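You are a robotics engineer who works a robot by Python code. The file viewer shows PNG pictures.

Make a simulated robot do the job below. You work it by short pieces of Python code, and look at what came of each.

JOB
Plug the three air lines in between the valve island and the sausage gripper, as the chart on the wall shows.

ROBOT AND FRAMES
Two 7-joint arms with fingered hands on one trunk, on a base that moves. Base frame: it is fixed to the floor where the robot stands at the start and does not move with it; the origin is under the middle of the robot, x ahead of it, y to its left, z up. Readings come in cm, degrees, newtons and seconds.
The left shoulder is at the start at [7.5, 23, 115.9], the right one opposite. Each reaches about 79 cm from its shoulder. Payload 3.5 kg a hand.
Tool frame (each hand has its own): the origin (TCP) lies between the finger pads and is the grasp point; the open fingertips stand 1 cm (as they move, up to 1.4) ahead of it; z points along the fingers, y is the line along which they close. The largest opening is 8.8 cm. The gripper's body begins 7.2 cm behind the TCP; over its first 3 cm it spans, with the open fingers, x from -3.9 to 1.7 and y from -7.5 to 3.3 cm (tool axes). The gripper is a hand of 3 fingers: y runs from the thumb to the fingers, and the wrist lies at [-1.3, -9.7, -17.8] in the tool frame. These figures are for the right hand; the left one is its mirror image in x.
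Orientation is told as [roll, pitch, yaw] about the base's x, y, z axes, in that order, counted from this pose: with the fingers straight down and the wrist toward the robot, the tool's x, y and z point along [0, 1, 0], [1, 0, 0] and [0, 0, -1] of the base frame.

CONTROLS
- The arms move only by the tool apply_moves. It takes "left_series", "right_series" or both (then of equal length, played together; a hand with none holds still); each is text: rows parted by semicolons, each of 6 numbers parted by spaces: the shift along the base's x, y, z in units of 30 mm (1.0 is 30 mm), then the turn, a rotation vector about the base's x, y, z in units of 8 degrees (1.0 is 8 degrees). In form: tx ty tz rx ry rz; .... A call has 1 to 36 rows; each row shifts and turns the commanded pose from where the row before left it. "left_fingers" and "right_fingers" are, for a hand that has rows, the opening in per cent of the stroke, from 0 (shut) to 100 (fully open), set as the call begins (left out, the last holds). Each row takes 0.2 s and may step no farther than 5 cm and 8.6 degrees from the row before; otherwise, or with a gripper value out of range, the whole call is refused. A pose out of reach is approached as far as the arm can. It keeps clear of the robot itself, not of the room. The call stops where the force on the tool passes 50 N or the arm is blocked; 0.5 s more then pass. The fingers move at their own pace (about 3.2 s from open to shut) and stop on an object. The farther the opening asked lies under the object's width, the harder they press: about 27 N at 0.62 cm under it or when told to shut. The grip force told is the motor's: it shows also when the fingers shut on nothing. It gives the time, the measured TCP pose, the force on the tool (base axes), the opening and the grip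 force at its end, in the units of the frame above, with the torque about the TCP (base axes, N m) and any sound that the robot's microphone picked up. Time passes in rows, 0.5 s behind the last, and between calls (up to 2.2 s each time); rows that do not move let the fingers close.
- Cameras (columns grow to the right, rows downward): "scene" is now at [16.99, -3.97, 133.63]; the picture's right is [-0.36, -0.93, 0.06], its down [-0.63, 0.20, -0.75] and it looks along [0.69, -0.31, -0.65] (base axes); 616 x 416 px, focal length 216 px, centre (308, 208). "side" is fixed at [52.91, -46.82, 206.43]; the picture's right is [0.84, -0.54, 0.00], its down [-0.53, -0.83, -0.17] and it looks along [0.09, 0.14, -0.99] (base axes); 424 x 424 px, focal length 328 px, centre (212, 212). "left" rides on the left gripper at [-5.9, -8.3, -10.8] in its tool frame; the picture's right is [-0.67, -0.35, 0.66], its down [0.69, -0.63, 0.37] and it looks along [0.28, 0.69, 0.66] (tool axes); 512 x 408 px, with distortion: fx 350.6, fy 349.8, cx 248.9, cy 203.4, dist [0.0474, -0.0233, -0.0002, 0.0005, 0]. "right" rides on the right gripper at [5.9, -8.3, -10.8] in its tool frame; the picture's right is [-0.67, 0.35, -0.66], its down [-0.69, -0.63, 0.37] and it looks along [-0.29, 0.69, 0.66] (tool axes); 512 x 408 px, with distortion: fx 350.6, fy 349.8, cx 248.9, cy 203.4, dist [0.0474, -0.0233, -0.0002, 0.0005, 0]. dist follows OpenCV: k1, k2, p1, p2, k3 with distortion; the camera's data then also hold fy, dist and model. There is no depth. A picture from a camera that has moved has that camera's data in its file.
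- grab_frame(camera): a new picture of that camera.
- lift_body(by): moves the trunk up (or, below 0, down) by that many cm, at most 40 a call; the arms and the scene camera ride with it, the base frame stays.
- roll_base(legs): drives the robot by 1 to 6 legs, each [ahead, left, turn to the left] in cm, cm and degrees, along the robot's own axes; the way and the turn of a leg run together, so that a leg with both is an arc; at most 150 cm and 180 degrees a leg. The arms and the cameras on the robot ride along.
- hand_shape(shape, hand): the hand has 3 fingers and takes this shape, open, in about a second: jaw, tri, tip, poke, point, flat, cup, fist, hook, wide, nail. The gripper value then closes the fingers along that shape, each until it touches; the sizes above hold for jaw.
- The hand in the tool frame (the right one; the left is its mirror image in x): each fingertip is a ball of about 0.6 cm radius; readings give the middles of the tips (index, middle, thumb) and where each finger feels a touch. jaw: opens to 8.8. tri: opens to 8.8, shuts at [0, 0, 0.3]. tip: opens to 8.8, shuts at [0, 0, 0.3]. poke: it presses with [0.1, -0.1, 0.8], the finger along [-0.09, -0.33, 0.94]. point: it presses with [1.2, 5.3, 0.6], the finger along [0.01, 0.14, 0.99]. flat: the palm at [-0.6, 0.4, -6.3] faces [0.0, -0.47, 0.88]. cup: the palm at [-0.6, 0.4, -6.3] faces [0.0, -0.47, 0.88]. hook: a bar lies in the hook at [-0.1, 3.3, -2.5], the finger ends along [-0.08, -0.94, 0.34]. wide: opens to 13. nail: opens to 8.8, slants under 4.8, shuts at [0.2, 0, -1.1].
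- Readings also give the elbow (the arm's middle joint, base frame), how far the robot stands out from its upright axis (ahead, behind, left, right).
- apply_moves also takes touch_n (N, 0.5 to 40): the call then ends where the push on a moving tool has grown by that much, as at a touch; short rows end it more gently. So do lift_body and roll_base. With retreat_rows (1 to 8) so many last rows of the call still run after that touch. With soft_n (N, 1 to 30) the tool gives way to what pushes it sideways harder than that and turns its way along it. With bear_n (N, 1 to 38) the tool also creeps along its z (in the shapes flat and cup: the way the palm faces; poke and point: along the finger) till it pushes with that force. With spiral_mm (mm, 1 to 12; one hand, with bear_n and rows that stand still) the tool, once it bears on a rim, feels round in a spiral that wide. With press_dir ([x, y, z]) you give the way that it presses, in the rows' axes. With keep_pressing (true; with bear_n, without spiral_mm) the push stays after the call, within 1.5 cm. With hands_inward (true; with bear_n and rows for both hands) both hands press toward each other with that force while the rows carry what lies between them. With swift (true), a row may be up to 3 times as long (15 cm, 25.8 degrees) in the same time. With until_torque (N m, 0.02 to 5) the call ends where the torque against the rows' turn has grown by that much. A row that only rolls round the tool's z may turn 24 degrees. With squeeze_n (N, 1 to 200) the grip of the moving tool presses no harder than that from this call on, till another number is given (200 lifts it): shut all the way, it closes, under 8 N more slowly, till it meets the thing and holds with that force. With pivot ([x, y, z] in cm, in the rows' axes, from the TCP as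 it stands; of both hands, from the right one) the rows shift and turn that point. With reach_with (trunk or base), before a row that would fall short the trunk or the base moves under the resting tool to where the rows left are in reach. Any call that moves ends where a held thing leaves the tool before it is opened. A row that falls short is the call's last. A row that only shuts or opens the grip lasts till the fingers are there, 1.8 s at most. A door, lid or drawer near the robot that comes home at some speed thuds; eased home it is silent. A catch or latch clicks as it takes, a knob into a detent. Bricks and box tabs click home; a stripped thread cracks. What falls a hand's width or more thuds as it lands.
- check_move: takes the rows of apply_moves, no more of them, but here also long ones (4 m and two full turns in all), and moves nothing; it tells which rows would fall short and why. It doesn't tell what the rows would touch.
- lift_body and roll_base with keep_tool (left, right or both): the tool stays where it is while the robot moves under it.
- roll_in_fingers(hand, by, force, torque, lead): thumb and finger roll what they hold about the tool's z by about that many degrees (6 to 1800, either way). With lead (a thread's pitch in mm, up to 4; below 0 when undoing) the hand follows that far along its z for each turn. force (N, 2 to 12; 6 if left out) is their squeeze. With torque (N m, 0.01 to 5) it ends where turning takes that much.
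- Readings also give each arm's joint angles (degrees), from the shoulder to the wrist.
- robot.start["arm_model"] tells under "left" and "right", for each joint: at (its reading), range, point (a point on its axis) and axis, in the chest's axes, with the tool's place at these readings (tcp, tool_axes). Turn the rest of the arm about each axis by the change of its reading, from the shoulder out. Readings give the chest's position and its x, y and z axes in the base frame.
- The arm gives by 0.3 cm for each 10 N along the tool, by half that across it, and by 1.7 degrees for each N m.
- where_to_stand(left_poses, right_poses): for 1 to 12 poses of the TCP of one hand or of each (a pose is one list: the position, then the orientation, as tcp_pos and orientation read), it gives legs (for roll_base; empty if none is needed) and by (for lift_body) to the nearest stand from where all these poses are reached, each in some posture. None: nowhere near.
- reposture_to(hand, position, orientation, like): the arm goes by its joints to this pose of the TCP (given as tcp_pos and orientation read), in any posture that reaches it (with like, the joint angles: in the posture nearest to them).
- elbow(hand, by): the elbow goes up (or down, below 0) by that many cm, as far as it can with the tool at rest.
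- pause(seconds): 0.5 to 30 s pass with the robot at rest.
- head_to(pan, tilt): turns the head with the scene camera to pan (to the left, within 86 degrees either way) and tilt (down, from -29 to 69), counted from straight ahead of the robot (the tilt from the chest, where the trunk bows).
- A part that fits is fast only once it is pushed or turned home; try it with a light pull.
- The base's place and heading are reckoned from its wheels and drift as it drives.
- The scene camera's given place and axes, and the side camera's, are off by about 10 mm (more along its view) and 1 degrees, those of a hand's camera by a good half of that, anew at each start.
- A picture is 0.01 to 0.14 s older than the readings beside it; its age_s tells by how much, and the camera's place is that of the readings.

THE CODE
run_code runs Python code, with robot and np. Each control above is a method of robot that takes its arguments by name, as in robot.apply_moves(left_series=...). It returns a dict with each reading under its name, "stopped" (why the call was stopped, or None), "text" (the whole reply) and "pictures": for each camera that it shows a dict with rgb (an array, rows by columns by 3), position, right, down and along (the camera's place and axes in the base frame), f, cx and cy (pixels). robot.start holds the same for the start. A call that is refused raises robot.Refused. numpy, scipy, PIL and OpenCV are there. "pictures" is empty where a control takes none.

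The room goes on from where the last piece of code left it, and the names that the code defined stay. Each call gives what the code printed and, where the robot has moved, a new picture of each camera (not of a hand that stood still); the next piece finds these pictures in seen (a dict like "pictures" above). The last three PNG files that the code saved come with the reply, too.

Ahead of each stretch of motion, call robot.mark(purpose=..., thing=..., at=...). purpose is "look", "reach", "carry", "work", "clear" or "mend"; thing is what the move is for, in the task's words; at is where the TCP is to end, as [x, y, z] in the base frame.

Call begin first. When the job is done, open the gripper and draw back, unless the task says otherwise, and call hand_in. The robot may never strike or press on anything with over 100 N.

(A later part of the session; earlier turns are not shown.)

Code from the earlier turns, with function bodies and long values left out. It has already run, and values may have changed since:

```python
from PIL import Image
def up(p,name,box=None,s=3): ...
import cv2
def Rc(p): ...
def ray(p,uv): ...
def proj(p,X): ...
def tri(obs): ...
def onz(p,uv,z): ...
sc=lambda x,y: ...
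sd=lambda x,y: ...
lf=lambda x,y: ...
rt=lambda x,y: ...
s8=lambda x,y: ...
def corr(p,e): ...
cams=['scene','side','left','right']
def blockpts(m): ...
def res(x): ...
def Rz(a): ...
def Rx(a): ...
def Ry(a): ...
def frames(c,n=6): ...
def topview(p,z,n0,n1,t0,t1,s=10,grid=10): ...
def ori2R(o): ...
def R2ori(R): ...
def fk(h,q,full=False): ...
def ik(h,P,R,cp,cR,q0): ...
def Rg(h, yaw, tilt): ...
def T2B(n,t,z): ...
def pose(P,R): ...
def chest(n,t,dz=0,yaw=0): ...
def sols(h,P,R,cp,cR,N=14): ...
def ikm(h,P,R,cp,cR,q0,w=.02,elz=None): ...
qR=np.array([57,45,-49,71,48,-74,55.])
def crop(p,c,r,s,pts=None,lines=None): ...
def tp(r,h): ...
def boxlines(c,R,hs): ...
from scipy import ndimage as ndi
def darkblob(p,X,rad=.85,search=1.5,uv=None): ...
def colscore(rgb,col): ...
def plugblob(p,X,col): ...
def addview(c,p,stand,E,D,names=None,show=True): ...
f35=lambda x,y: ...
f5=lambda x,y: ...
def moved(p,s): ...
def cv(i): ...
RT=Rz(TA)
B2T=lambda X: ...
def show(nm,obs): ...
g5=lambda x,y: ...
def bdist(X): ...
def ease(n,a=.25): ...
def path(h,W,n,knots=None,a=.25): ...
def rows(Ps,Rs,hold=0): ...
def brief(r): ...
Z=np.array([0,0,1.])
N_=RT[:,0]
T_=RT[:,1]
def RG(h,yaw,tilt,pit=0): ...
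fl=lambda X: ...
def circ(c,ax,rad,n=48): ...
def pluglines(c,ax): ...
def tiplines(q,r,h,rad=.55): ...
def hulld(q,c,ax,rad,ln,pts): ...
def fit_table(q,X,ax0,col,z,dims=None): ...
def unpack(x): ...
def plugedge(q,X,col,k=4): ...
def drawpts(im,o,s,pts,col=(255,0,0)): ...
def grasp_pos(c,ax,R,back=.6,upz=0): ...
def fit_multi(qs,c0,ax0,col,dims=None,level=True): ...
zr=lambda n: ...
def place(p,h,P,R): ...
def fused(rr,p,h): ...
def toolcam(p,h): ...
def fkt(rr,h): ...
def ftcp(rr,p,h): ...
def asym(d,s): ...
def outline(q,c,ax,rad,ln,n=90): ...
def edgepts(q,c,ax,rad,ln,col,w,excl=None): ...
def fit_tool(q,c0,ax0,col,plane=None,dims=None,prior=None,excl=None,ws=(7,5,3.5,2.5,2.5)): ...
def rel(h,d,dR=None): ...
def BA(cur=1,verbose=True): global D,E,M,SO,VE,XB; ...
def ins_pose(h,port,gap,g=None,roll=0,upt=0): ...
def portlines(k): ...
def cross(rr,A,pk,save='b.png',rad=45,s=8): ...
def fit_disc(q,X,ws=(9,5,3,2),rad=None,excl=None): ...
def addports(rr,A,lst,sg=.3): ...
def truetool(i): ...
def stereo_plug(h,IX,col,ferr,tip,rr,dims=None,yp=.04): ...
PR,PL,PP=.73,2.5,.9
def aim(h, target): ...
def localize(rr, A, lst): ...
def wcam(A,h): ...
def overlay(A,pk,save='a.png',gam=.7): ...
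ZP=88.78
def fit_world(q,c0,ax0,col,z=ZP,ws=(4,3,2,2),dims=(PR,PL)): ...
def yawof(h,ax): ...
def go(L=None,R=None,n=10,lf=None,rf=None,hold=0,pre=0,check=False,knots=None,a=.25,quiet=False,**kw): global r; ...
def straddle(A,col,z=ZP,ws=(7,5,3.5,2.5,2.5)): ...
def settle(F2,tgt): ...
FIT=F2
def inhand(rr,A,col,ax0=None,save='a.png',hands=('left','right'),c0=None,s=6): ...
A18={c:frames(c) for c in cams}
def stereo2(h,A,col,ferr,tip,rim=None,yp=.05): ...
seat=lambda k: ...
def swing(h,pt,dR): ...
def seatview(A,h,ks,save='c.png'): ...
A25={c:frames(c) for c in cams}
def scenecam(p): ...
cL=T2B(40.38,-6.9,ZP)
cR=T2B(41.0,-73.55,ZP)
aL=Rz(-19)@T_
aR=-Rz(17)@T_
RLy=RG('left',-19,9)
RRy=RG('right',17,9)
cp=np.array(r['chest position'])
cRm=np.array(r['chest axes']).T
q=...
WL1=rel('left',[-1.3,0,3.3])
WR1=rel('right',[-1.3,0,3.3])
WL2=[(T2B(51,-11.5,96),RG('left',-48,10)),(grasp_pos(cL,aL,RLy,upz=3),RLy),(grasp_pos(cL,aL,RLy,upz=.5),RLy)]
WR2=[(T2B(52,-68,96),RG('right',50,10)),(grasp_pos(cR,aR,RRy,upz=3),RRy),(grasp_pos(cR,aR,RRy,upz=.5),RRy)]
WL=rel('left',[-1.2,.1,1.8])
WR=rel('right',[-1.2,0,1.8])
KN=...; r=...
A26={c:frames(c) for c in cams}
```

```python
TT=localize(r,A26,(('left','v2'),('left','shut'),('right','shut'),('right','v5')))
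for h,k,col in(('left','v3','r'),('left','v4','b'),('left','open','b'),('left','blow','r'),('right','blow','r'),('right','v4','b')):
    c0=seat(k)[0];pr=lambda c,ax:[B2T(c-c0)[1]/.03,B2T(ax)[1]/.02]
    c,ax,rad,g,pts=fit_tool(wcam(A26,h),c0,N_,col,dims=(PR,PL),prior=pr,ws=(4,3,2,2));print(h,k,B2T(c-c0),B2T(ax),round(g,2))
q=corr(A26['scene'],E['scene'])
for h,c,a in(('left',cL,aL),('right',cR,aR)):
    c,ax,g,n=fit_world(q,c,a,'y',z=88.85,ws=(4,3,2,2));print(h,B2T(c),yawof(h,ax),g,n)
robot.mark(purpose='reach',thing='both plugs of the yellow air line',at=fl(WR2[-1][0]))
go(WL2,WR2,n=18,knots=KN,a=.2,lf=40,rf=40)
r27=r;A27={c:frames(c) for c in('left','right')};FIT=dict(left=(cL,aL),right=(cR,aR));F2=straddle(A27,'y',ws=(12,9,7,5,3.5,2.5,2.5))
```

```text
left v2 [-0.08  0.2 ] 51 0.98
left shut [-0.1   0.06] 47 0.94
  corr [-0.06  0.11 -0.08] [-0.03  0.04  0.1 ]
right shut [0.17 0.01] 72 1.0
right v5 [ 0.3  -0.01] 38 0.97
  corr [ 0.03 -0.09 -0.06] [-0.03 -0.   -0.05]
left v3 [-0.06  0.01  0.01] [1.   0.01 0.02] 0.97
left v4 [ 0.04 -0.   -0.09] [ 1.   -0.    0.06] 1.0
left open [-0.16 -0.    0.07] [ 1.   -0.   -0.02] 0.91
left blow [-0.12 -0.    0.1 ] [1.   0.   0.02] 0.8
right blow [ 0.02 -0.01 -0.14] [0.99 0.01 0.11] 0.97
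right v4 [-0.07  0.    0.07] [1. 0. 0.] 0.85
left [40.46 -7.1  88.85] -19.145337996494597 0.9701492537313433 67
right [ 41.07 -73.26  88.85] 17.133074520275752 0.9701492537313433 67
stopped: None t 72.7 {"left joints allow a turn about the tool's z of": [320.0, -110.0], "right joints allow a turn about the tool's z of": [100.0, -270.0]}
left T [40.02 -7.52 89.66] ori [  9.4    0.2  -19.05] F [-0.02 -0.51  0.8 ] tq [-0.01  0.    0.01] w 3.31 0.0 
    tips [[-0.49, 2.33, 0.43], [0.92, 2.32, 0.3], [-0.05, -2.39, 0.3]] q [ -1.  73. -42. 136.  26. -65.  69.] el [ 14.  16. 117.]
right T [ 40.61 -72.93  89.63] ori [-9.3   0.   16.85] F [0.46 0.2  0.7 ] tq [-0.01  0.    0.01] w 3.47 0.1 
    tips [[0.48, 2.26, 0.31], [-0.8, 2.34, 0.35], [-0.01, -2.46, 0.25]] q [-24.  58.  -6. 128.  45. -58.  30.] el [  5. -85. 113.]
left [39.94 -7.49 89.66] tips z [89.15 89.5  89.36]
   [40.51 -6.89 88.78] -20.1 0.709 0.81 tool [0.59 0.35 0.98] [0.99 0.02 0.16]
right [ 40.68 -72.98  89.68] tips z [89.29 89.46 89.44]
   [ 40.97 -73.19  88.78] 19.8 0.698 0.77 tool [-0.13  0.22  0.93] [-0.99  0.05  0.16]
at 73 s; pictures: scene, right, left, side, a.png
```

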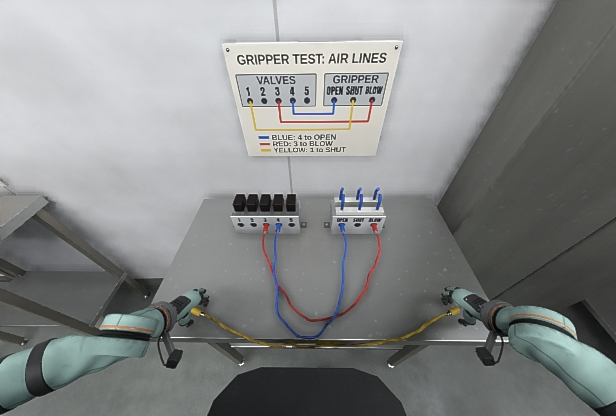

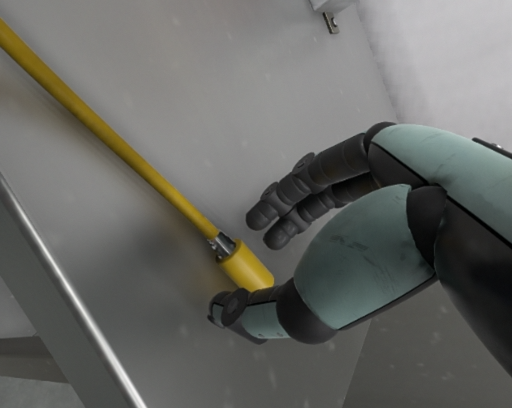

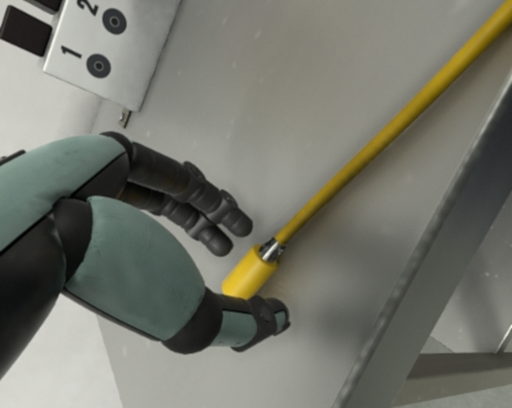

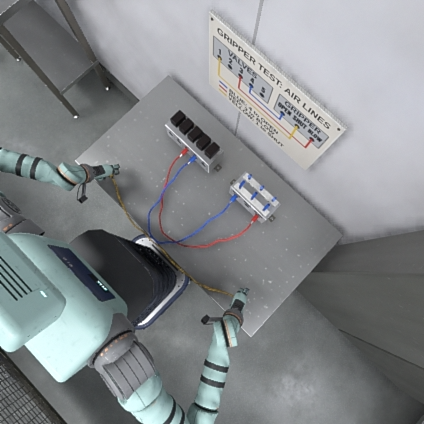

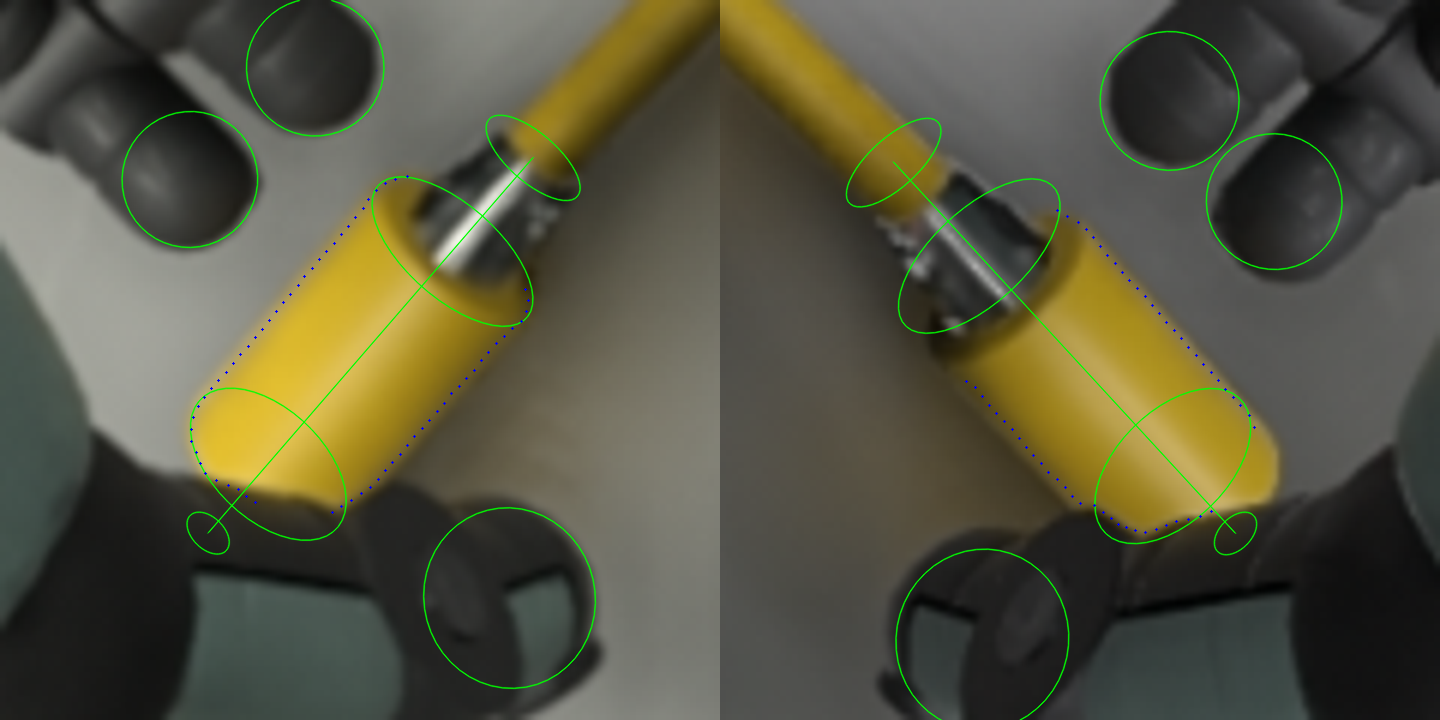

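```python
def straddle(A,col,z=ZP,ws=(6,4,3,2.5,2.5)):
    ims=[];out={}
    for h in('left','right'):
        ex=(lambda u:u[1]>291+(u[0]-222)*.17) if h=='left' else (lambda u:u[1]>287-(u[0]-250)*.2)
        P,R=ftcp(r,A[h],h);q=toolcam(A[h],h);TT[h]=(P,R);print(h,B2T(P),'tips z',B2T(P+np.array(r[h+'_fingertips'])@R.T)[:,2])
        c,ax,rad,g,pts=fit_tool(q,(FIT[h][0]-P)@R,FIT[h][1]@R,col,plane=(Z@R,z-P[2]),ws=ws,excl=ex);print('  ',B2T(P+R@c),round(yawof(h,R@ax),1),round(rad,3),round(g,2),'tool',c,ax);out[h]=(P+R@c,R@ax)
        im,o=crop(q,proj(q,c),60,6,None,pluglines(c,ax)+[circ(X,X-q['position'],.55) for X in np.array(r[h+'_fingertips'])]);drawpts(im,o,6,pts,(0,0,255));ims.append(im)
    Image.fromarray(np.hstack(ims)).save('a.png');return out
FIT=dict(left=F2['left'],right=(F2['right'][0]+F2['right'][1]*.4,F2['right'][1]));F2=straddle(A27,'y')
up(frames('scene'),'b.png',(170,200,490,380),4.8)
```

```text
left [39.94 -7.49 89.66] tips z [89.15 89.5  89.36]
   [40.51 -6.88 88.78] -19.8 0.711 0.98 tool [0.61 0.34 0.99] [0.99 0.01 0.16]
right [ 40.68 -72.98  89.68] tips z [89.29 89.46 89.44]
   [ 41.12 -73.61  88.78] 19.5 0.702 0.96 tool [-0.57  0.24  1.01] [-0.99  0.04  0.16]
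at 73 s; pictures: a.png, b.png
```

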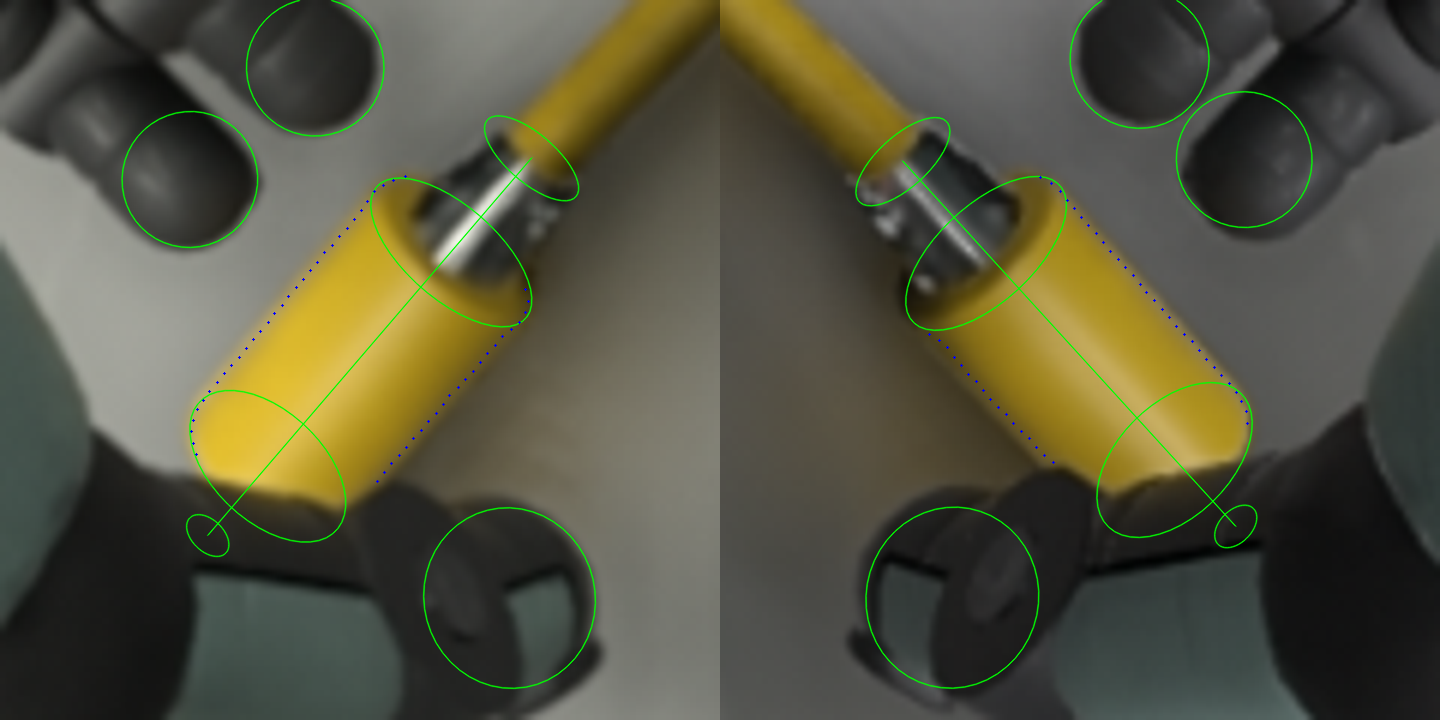

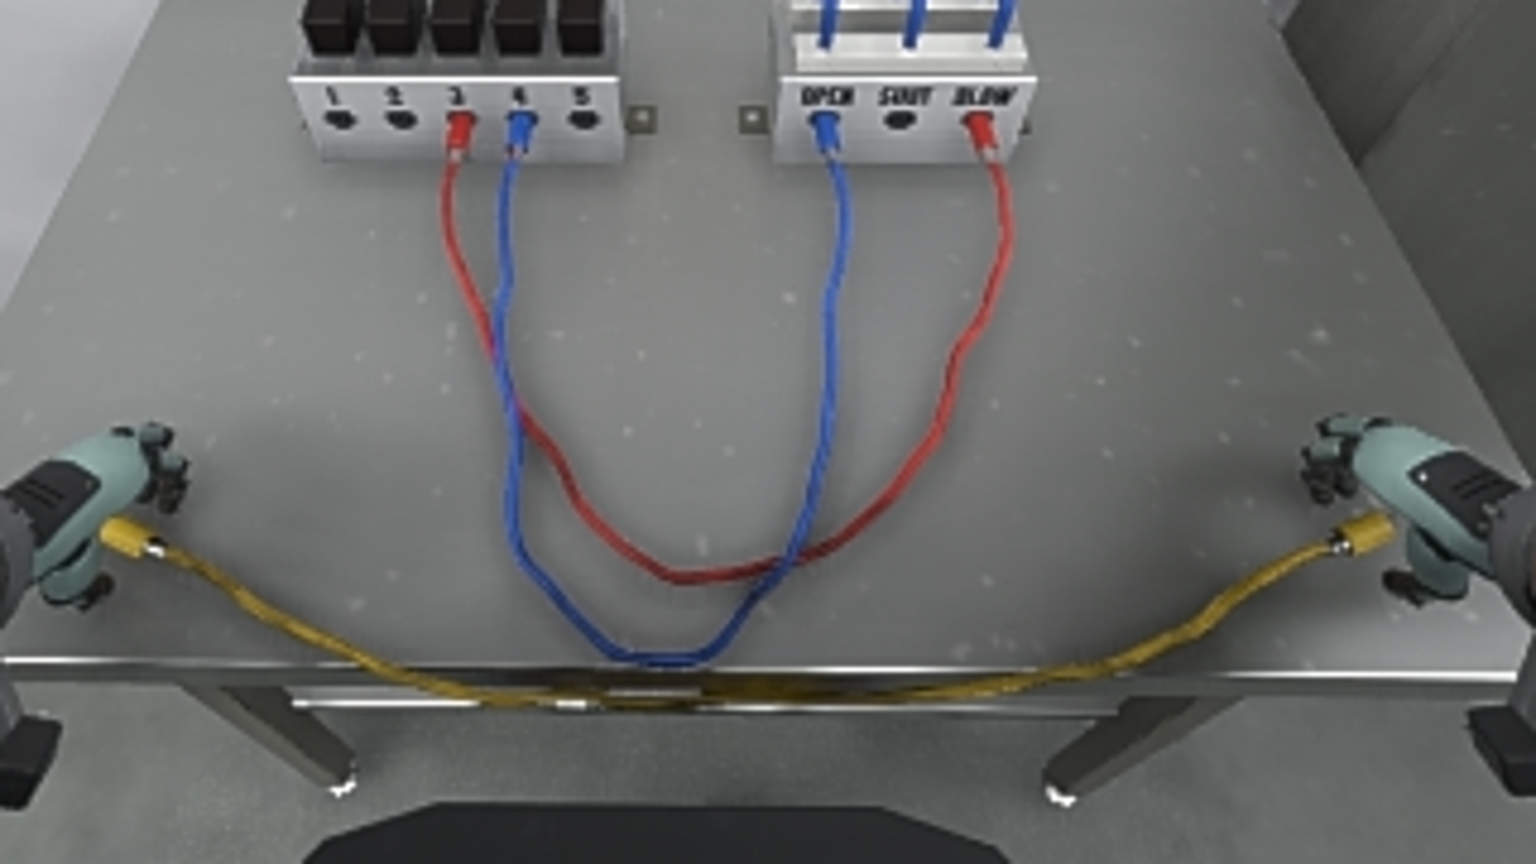

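```python
WL,WR=settle(F2,dict(left=[.53,-.02,.43],right=[-.45,-.03,.41]))
WR=[(WR[0][0],Rz(2.3)@WR[0][1])];WL=[(WL[0][0],Rz(-.7)@WL[0][1])]
go(WL,WR,n=3)
r28=r;A28={c:frames(c) for c in cams};FIT=F2;F2=straddle(A28,'y')
# sag of the yellow hose
def colpts(p,col,box,th):
    g=colscore(p['rgb'],col);x0,y0,x1,y1=box;yy,xx=np.nonzero(g[y0:y1,x0:x1]>th);return np.c_[xx+x0+.5,yy+y0+.5]
qs=corr(A28['scene'],E['scene']);qd=moved(corr(A28['side'],E['side']),SO[0]);gs=cv2.GaussianBlur(colscore(qs['rgb'],'y'),(0,0),.8);gd=cv2.GaussianBlur(colscore(qd['rgb'],'y'),(0,0),.8)
for t in(-15,-25,-42,-48,-55,-65):
    nn,zz=np.meshgrid(np.arange(29,39,.1),np.arange(76,92,.2));X=np.c_[nn.ravel(),np.full(nn.size,t),zz.ravel()]@RT.T
    s=np.maximum(0,ndi.map_coordinates(gs,(proj(qs,X)-.5).T[::-1],order=1))*np.maximum(0,ndi.map_coordinates(gd,(proj(qd,X)-.5).T[::-1],order=1));print(B2T(X[np.argmax(s)]))
```

```text
left [ 0.4   0.04 -0.54]
right [ 0.32 -0.13 -0.57]
stopped: None t 73.6 {'left_touch': [[-0.91, 2.43, 1.03], None, None], "left joints allow a turn about the tool's z of": [320.0, -110.0], "right joints allow a turn about the tool's z of": [100.0, -270.0]}
left T [40.23 -7.35 89.07] ori [  9.2    0.2  -19.45] F [ 0.19 -0.05  0.8 ] tq [-0.03 -0.03 -0.01] w 3.31 0.2 
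    tips [[-0.49, 2.33, 0.43], [0.92, 2.32, 0.3], [-0.05, -2.39, 0.3]] q [ -1.  72. -42. 135.  26. -63.  68.] el [ 14.  16. 117.]
right T [ 41.12 -73.12  89.07] ori [-9.3   0.   19.15] F [-0.96 -0.59 -0.4 ] tq [ 0.02  0.01 -0.03] w 3.47 0.1 
    tips [[0.48, 2.26, 0.31], [-0.8, 2.34, 0.35], [-0.01, -2.46, 0.25]] q [-23.  60.  -7. 126.  46. -55.  27.] el [  6. -86. 113.]
left [40.3  -7.4  89.11] tips z [88.6  88.96 88.81]
   [40.42 -6.9  88.78] -19.3 0.706 0.9 tool [ 0.46 -0.05  0.41] [ 0.99 -0.    0.16]
right [ 41.1  -73.17  89.13] tips z [88.75 88.92 88.89]
   [ 41.13 -73.53  88.78] 19.6 0.707 0.96 tool [-0.29 -0.09  0.4 ] [-0.99  0.01  0.16]
[ 37.  -15.   88.6]
[ 33.6 -25.   88.4]
[ 34.  -42.   86.2]
[ 33.7 -48.   87. ]
[ 34.5 -55.   88.2]
[ 37.7 -65.   87.8]
at 74 s; pictures: scene, right, left, side, a.png
```

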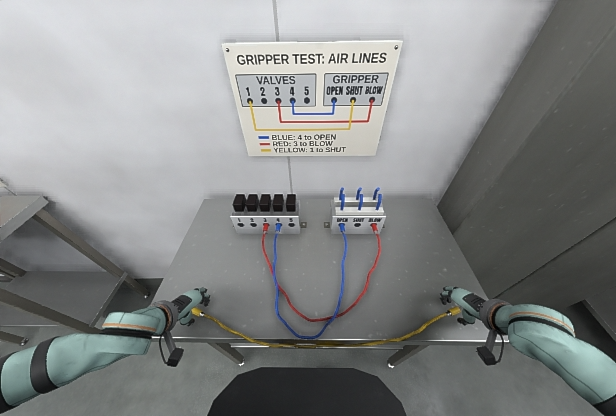

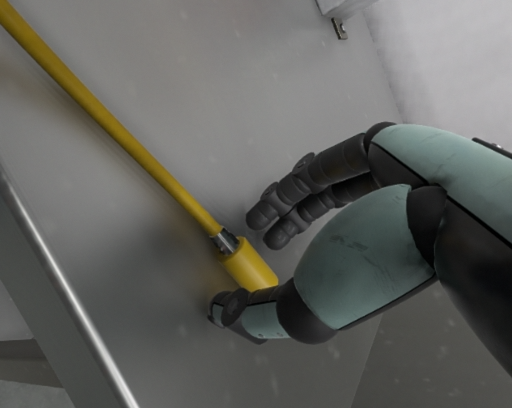

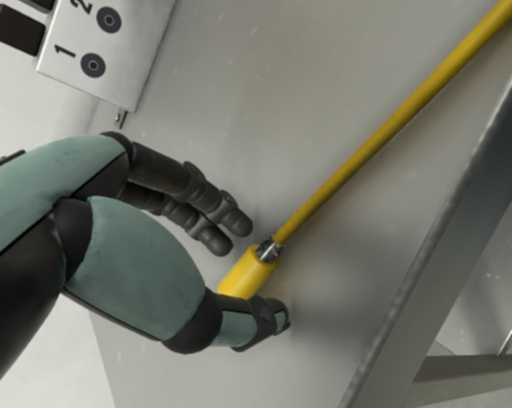

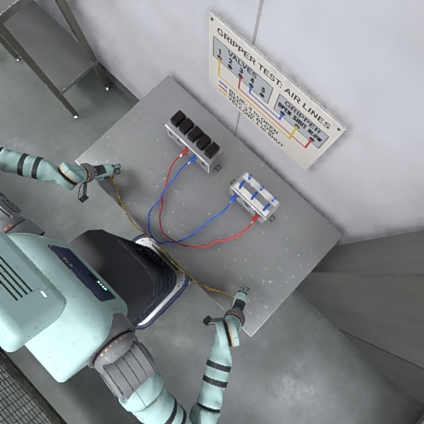

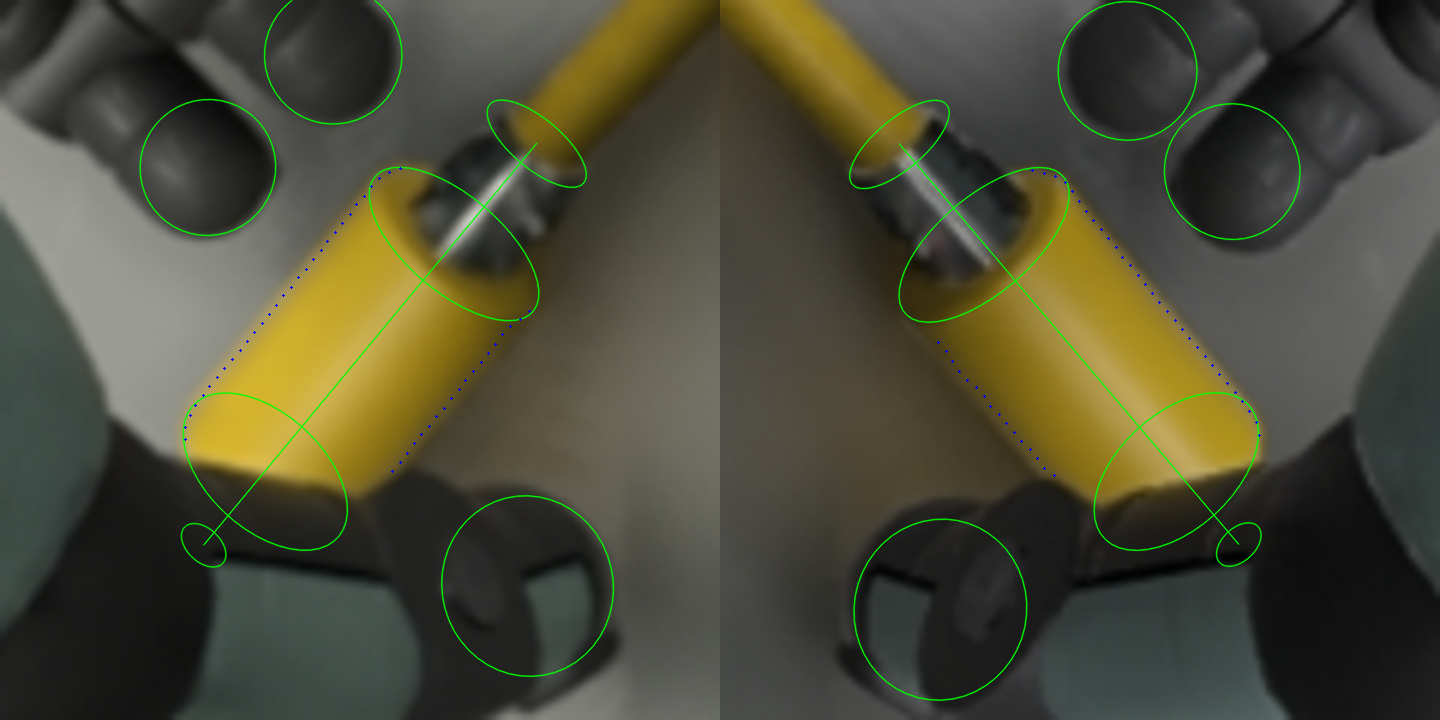

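```python
go(rel('left',B2T(-F2['left'][1]*.04)),rel('right',B2T(-F2['right'][1]*.16)+[0,0,-.04]),n=1,hold=6,lf=0,rf=0)
r29=r;A29={c:frames(c) for c in('left','right')};G=inhand(r,A29,'y')
WL=[(T2B(43.5,-6.8,98),RG('left',-27,9)),(T2B(51,-7.5,102),RG('left',-38,9)),(T2B(59.5,-12,98.5),RG('left',-76,10)),ins_pose('left','v1',1.5)]
WR=[(T2B(44,-73.3,98),RG('right',25,9)),(T2B(51,-70.5,102),RG('right',36,9)),(T2B(60,-54,99),RG('right',78,10)),ins_pose('right','shut',1.5)]
KN=[0,.21,.4,.81,1];go(WL,WR,n=22,knots=KN,a=.18,check=True)
Ps,Rs=path('right',WR,22,KN,.18);print(B2T(Ps)[12:])
```

```text
stopped: None t 75.5 {'left_mean force': [0.73, -0.13, 2.29], 'left_touch': [[-0.55, 0.59, 0.37], [1.0, 0.74, 0.48], [0.1, -0.86, 0.26]], 'right_mean force': [0.32, 0.35, 1.54], 'right_touch': [[0.65, 0.62, 0.53], [-1.04, 0.58, 0.37], [0.07, -0.92, 0.29]], "left joints allow a turn about the tool's z of": [320.0, -110.0], "right joints allow a turn about the tool's z of": [100.0, -270.0]}
left T [40.24 -7.44 89.2 ] ori [  9.2    0.2  -19.45] F [ 0.   -0.41  2.2 ] tq [-0.02  0.    0.01] w 0.64 27.1 
    tips [[-0.49, 0.8, 0.34], [1.0, 0.99, 0.22], [0.18, -1.16, 0.24]] q [ -1.  72. -42. 135.  26. -63.  68.] el [ 14.  16. 116.]
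right T [ 41.07 -72.95  89.06] ori [-9.2   0.1  19.15] F [-0.1   0.44  1.1 ] tq [-0.01 -0.02  0.  ] w 1.08 26.9 
    tips [[0.53, 0.92, 0.37], [-0.99, 0.96, 0.35], [0.0, -1.37, 0.22]] q [-23.  59.  -7. 126.  46. -55.  28.] el [  6. -85. 113.]
left c [ 0.62 -0.02  0.5 ] ax [0.998, 0.019, 0.066] good 0.96 23 tip [2.77 0.02 0.65]
right c [-0.41 -0.09  0.4 ] ax [-0.997, 0.017, 0.08] good 1.0 21 tip [-2.55 -0.05  0.57]
left_series max step 2.8844276589992686 5.139454912731505
right_series max step 3.079875422805279 5.680086590889262
every row is in reach
left fingertips at the last pose, as now bent (base frame): [[63.4, 0.5, 92.9], [64.9, 0.7, 93.1], [63.6, 2.6, 93.1]]
right fingertips at the last pose, as now bent (base frame): [[72.0, -35.2, 92.9], [73.4, -34.6, 93.0], [73.1, -37.0, 93.1]]
[[ 54.84 -64.39 101.5 ]
 [ 56.14 -61.62 101.11]
 [ 57.36 -58.93 100.62]
 [ 58.49 -56.56 100.05]
 [ 59.48 -54.73  99.41]
 [ 60.33 -53.61  98.64]
 [ 61.1  -52.76  97.24]
 [ 61.72 -52.17  95.59]
 [ 62.11 -51.89  94.28]
 [ 62.33 -51.79  93.49]
 [ 62.4  -51.77  93.22]]
at 76 s; pictures: scene, right, left, side, a.png
```

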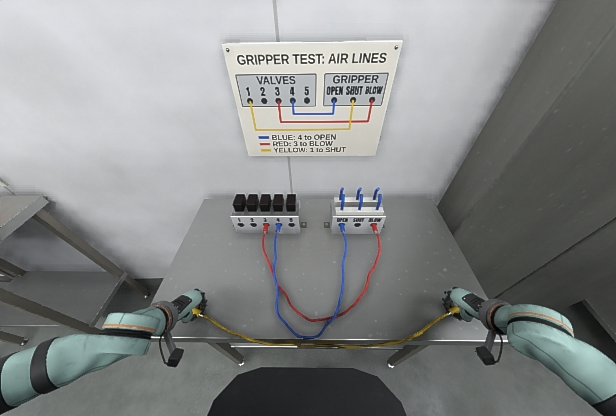

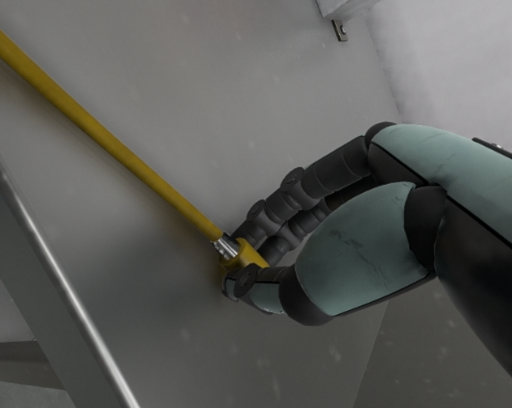

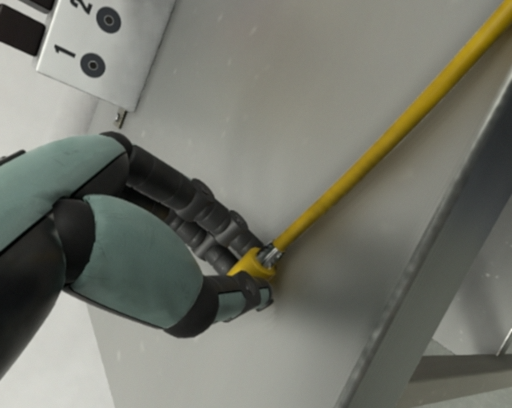

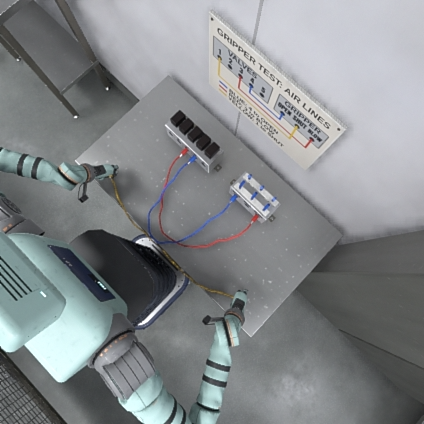

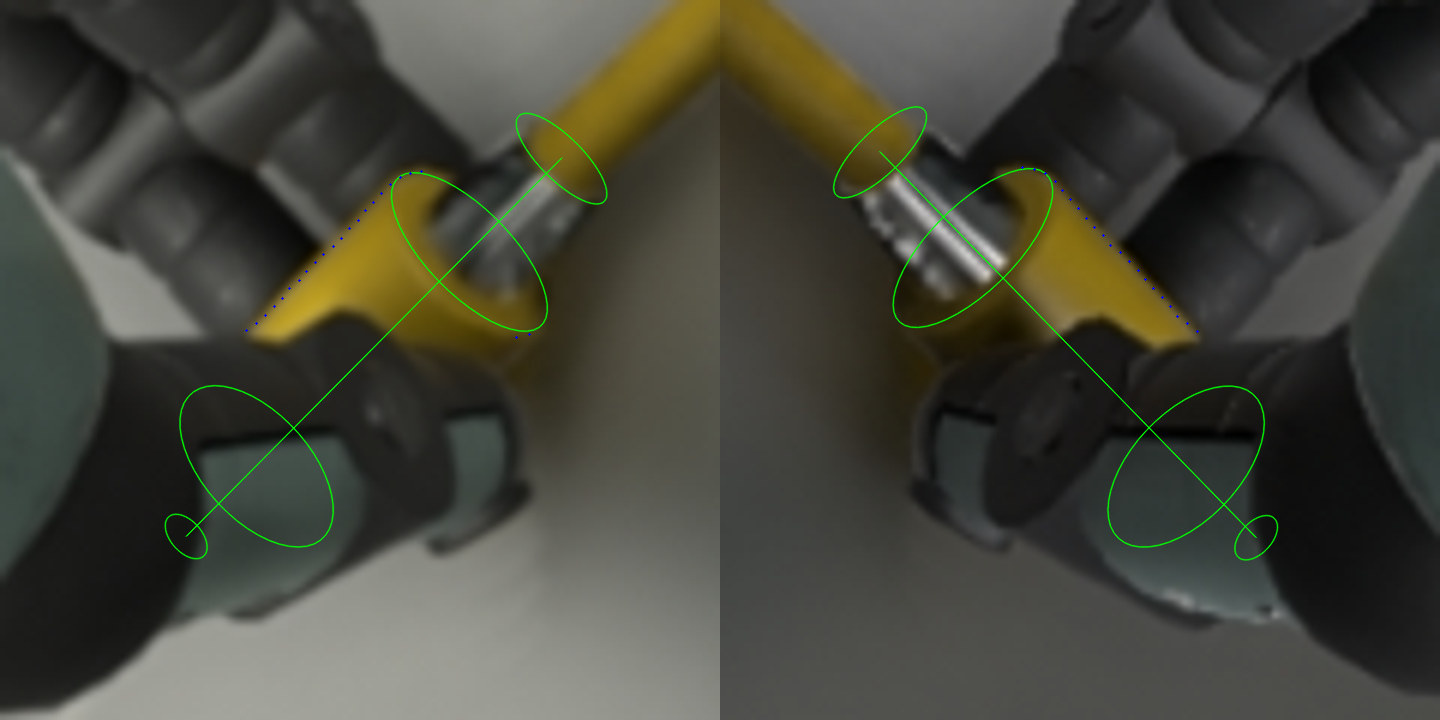

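```python
nrm=lambda v:np.array(v)/np.linalg.norm(v)
G=dict(left=(np.array([.6,-.02,.58]),nrm([.985,0,.17])),right=(np.array([-.48,-.09,.55]),nrm([-.985,0,.17])))
WL[-1]=ins_pose('left','v1',1.3);WR[-1]=ins_pose('right','shut',1.3)
robot.mark(purpose='carry',thing='yellow air line to valve port 1 and gripper port SHUT',at=fl(WR[-1][0]))
go(WL,WR,n=22,knots=KN,a=.18)
r30=r;A30={c:frames(c) for c in cams};G=inhand(r,A30,'y',save='b.png')
TT=localize(r,A30,(('left','v1'),('left','shut'),('left','v5'),('right','shut'),('right','v1'),('right','v2'),('right','v5')))
overlay(A30,dict(left='v1',right='shut'))
```

```text
stopped: None t 81.1 {'left_touch': [[-0.5, 0.58, 0.42], [0.98, 0.56, 0.39], [-0.01, -0.93, 0.17]], 'right_touch': [[0.41, 0.65, 0.32], [-0.85, 0.66, 0.41], [0.13, -0.83, 0.25]], "left joints allow a turn about the tool's z of": [190.0, -210.0], "right joints allow a turn about the tool's z of": [150.0, -190.0]}
left T [ 62.34 -13.5   93.35] ori [  9.6    0.   -90.35] F [-0.16  1.07 -0.3 ] tq [-0.01  0.02  0.02] w 0.59 27.4 
    tips [[-0.57, 0.91, 0.47], [0.97, 0.86, 0.19], [0.07, -1.22, 0.18]] q [ 46.  51. -48.  77. 119. -72. -56.] el [ 34.   7. 116.]
right T [ 62.54 -51.77  93.34] ori [-10.     0.    90.15] F [ 0.51  0.39 -0.2 ] tq [ 0.02 -0.   -0.03] w 0.73 27.2 
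    tips [[0.34, 0.86, 0.44], [-0.96, 0.88, 0.2], [0.09, -1.11, 0.17]] q [ 42.  39. -38.  79. 105. -78. -44.] el [ 35. -75. 112.]
left c [ 0.49 -0.09  0.45] ax [0.992, 0.011, 0.129] good 0.96 28 tip [ 2.62 -0.06  0.73]
right c [-0.41  0.01  0.53] ax [-0.981, -0.006, 0.193] good 0.96 27 tip [-2.52 -0.    0.94]
left v1 [-0.06  0.08] 32 1.0
left shut [-0.28 -0.02] 29 0.97
left v5 [-0.1   0.07] 44 0.7
  corr [-0.01  0.06 -0.07] [-0.05  0.02  0.08]
right shut [0.1  0.06] 34 1.0
right v1 [ 0.61 -0.04] 38 1.0
right v2 [ 0.52 -0.01] 24 1.0
right v5 [0.35 0.03] 61 0.98
  corr [ 0.04 -0.06 -0.09] [ 0.    0.02 -0.13]
left cross origin (332, -7) tip [ 65.07 -13.37  93.08] port [ 66.49 -13.46  92.86] axis [0.999, -0.016, 0.039]
right cross origin (100, 5) tip [ 65.2  -51.84  92.7 ] port [ 66.48 -51.87  92.85] axis [1.0, -0.007, -0.019]
at 81 s; pictures: scene, right, left, side, b.png, a.png
```

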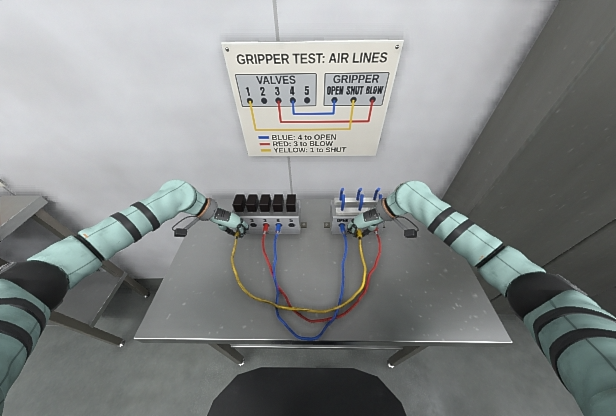

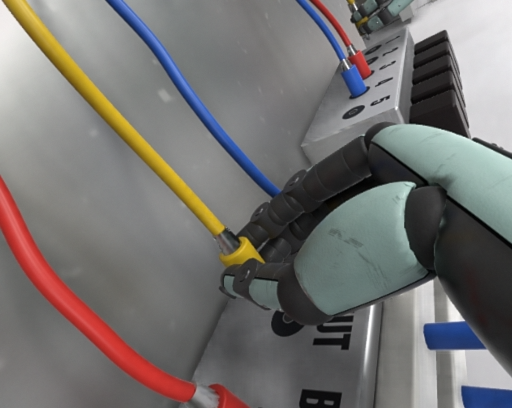

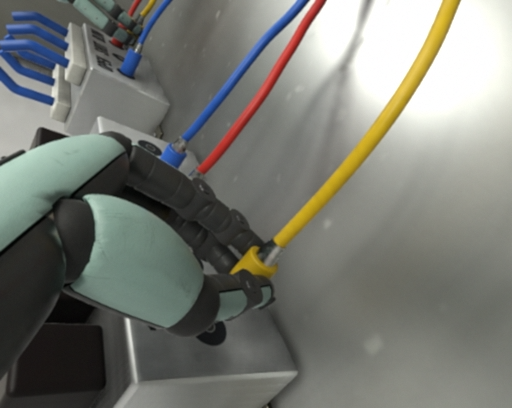

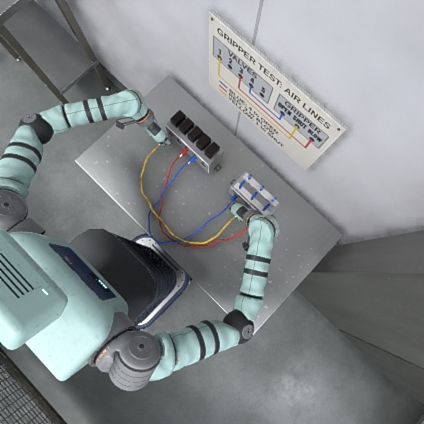

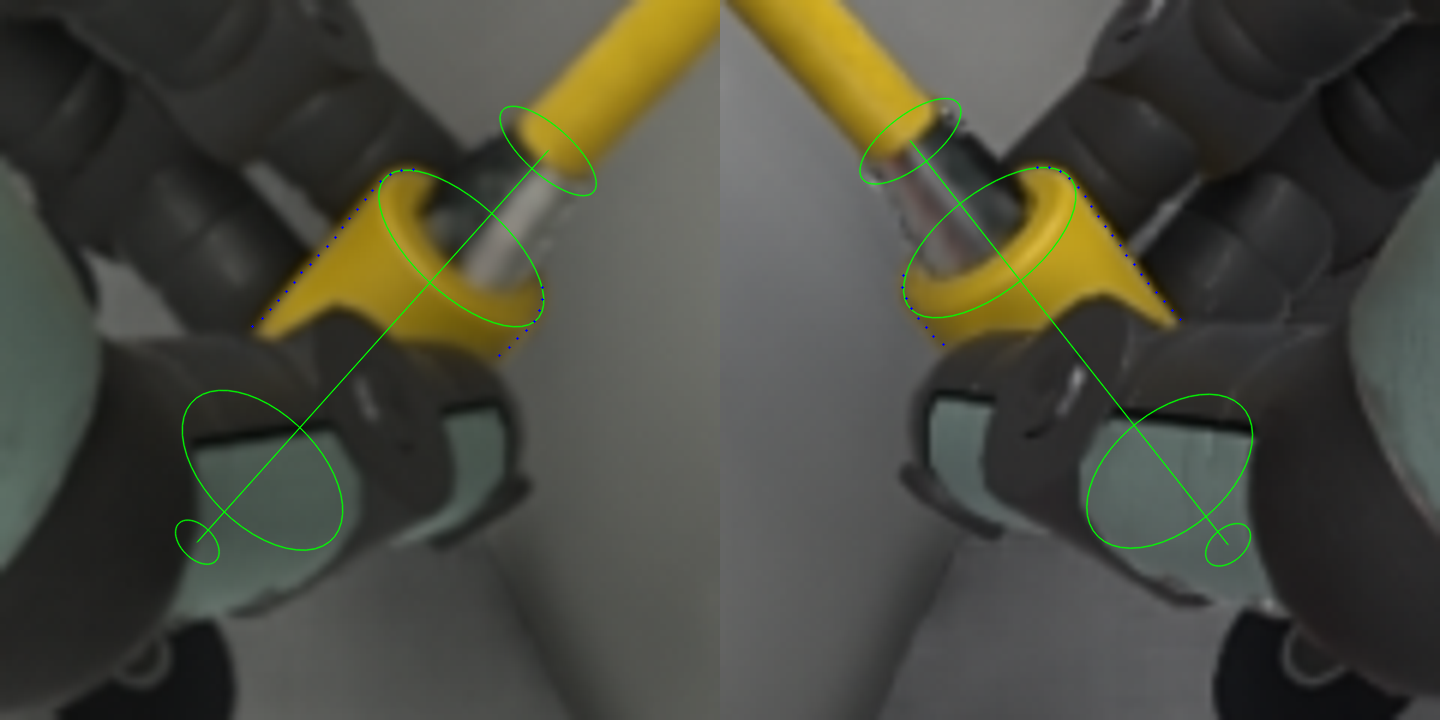

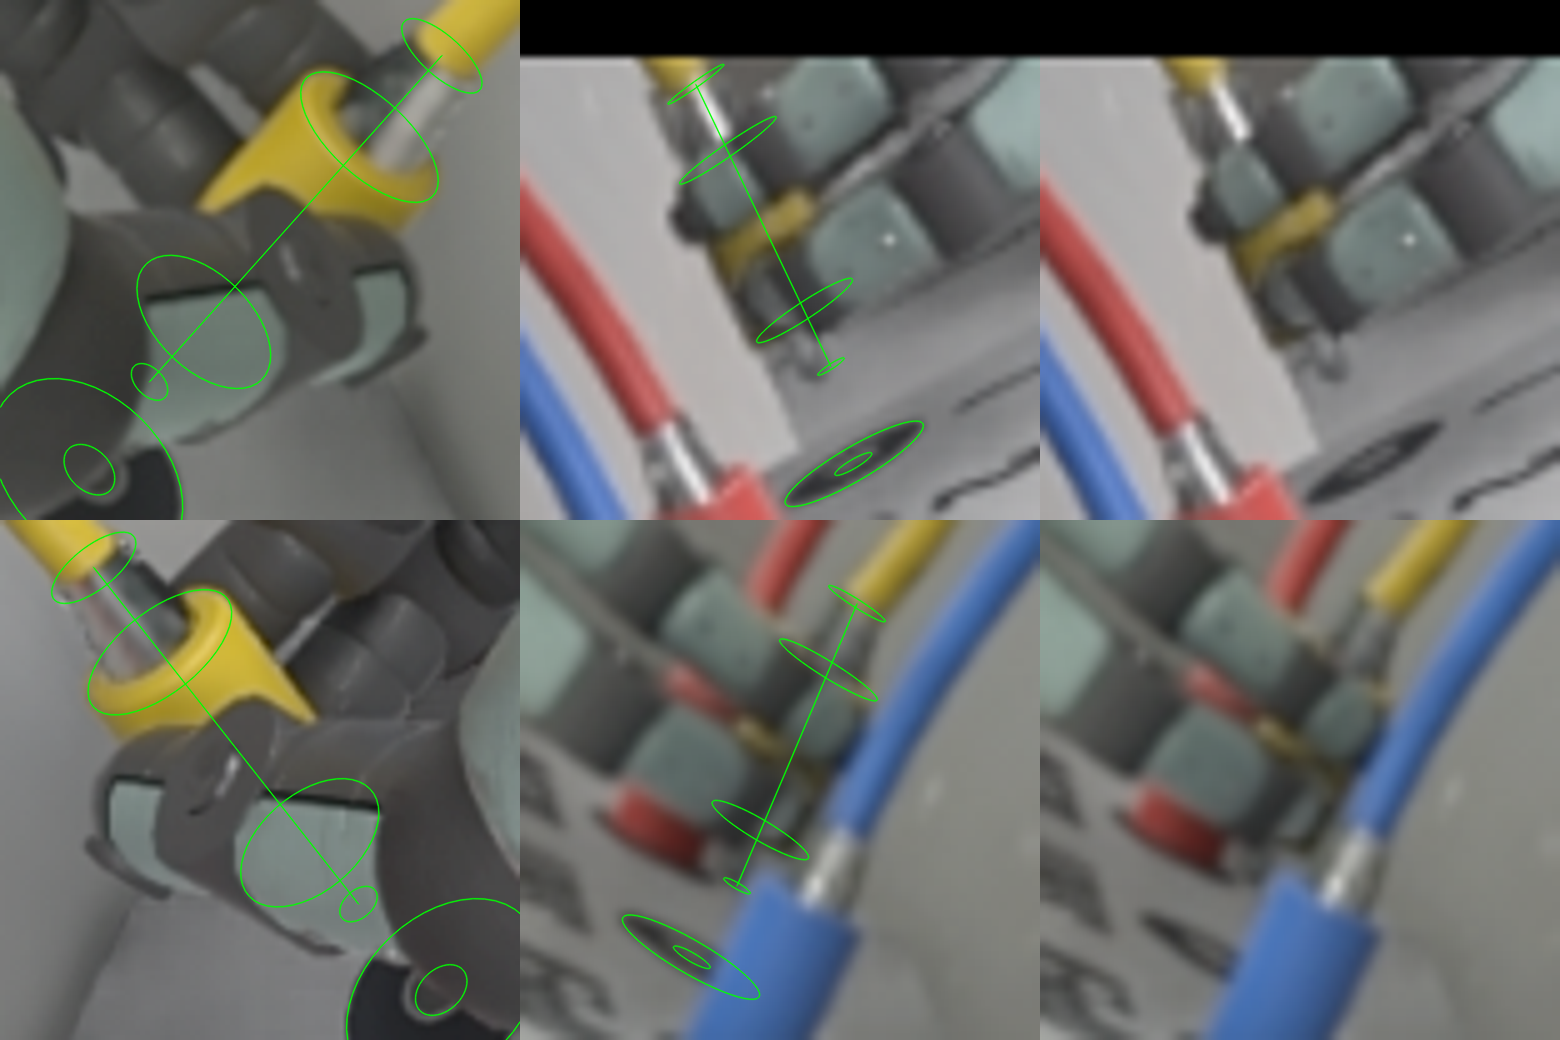

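```python
G['left']=stereo2('left',A30,'y',np.array([332+165/8.125,-7+86/8.125]),np.array([332+291/8.125,-7+362/8.125]))
G['right']=stereo2('right',A30,'y',np.array([100+341/8.125,5+82/8.125]),None,yp=.03)
overlay(A30,dict(left='v1',right='shut'))
q=wcam(A30,'left');q['rgb']=np.clip((frames('left',16)['rgb'].astype(float)-25)*3.2,0,255).astype(np.uint8);P,R=TT['right'];c,ax=G['right']
a,o=crop(q,proj(q,P+R@(c+ax*1.3)),20,18,None,pluglines(P+R@c,R@ax));b,_=crop(q,proj(q,P+R@(c+ax*1.3)),20,18);print(o);Image.fromarray(np.hstack([b,a])).save('b.png')
```

```text
left c [0.56 0.04 0.61] ax [0.989, 0.029, 0.143] rad 0.735 good 1.0 28 [ 0.23 -0.    0.19 -0.01  0.08] tip [2.69 0.11 0.92]
right c [-0.42  0.06  0.57] ax [-0.981, 0.001, 0.195] rad 0.727 good 1.0 27 [0.01 0.   0.1 ] tip [-2.53  0.06  0.99]
left cross origin (331, -6) tip [ 65.17 -13.54  92.91] port [ 66.49 -13.46  92.86] axis [0.999, -0.034, 0.025]
right cross origin (101, 5) tip [ 65.21 -51.78  92.65] port [ 66.48 -51.87  92.85] axis [1.0, -0.0, -0.021]
(110, 24)
at 81 s; pictures: a.png, b.png
```

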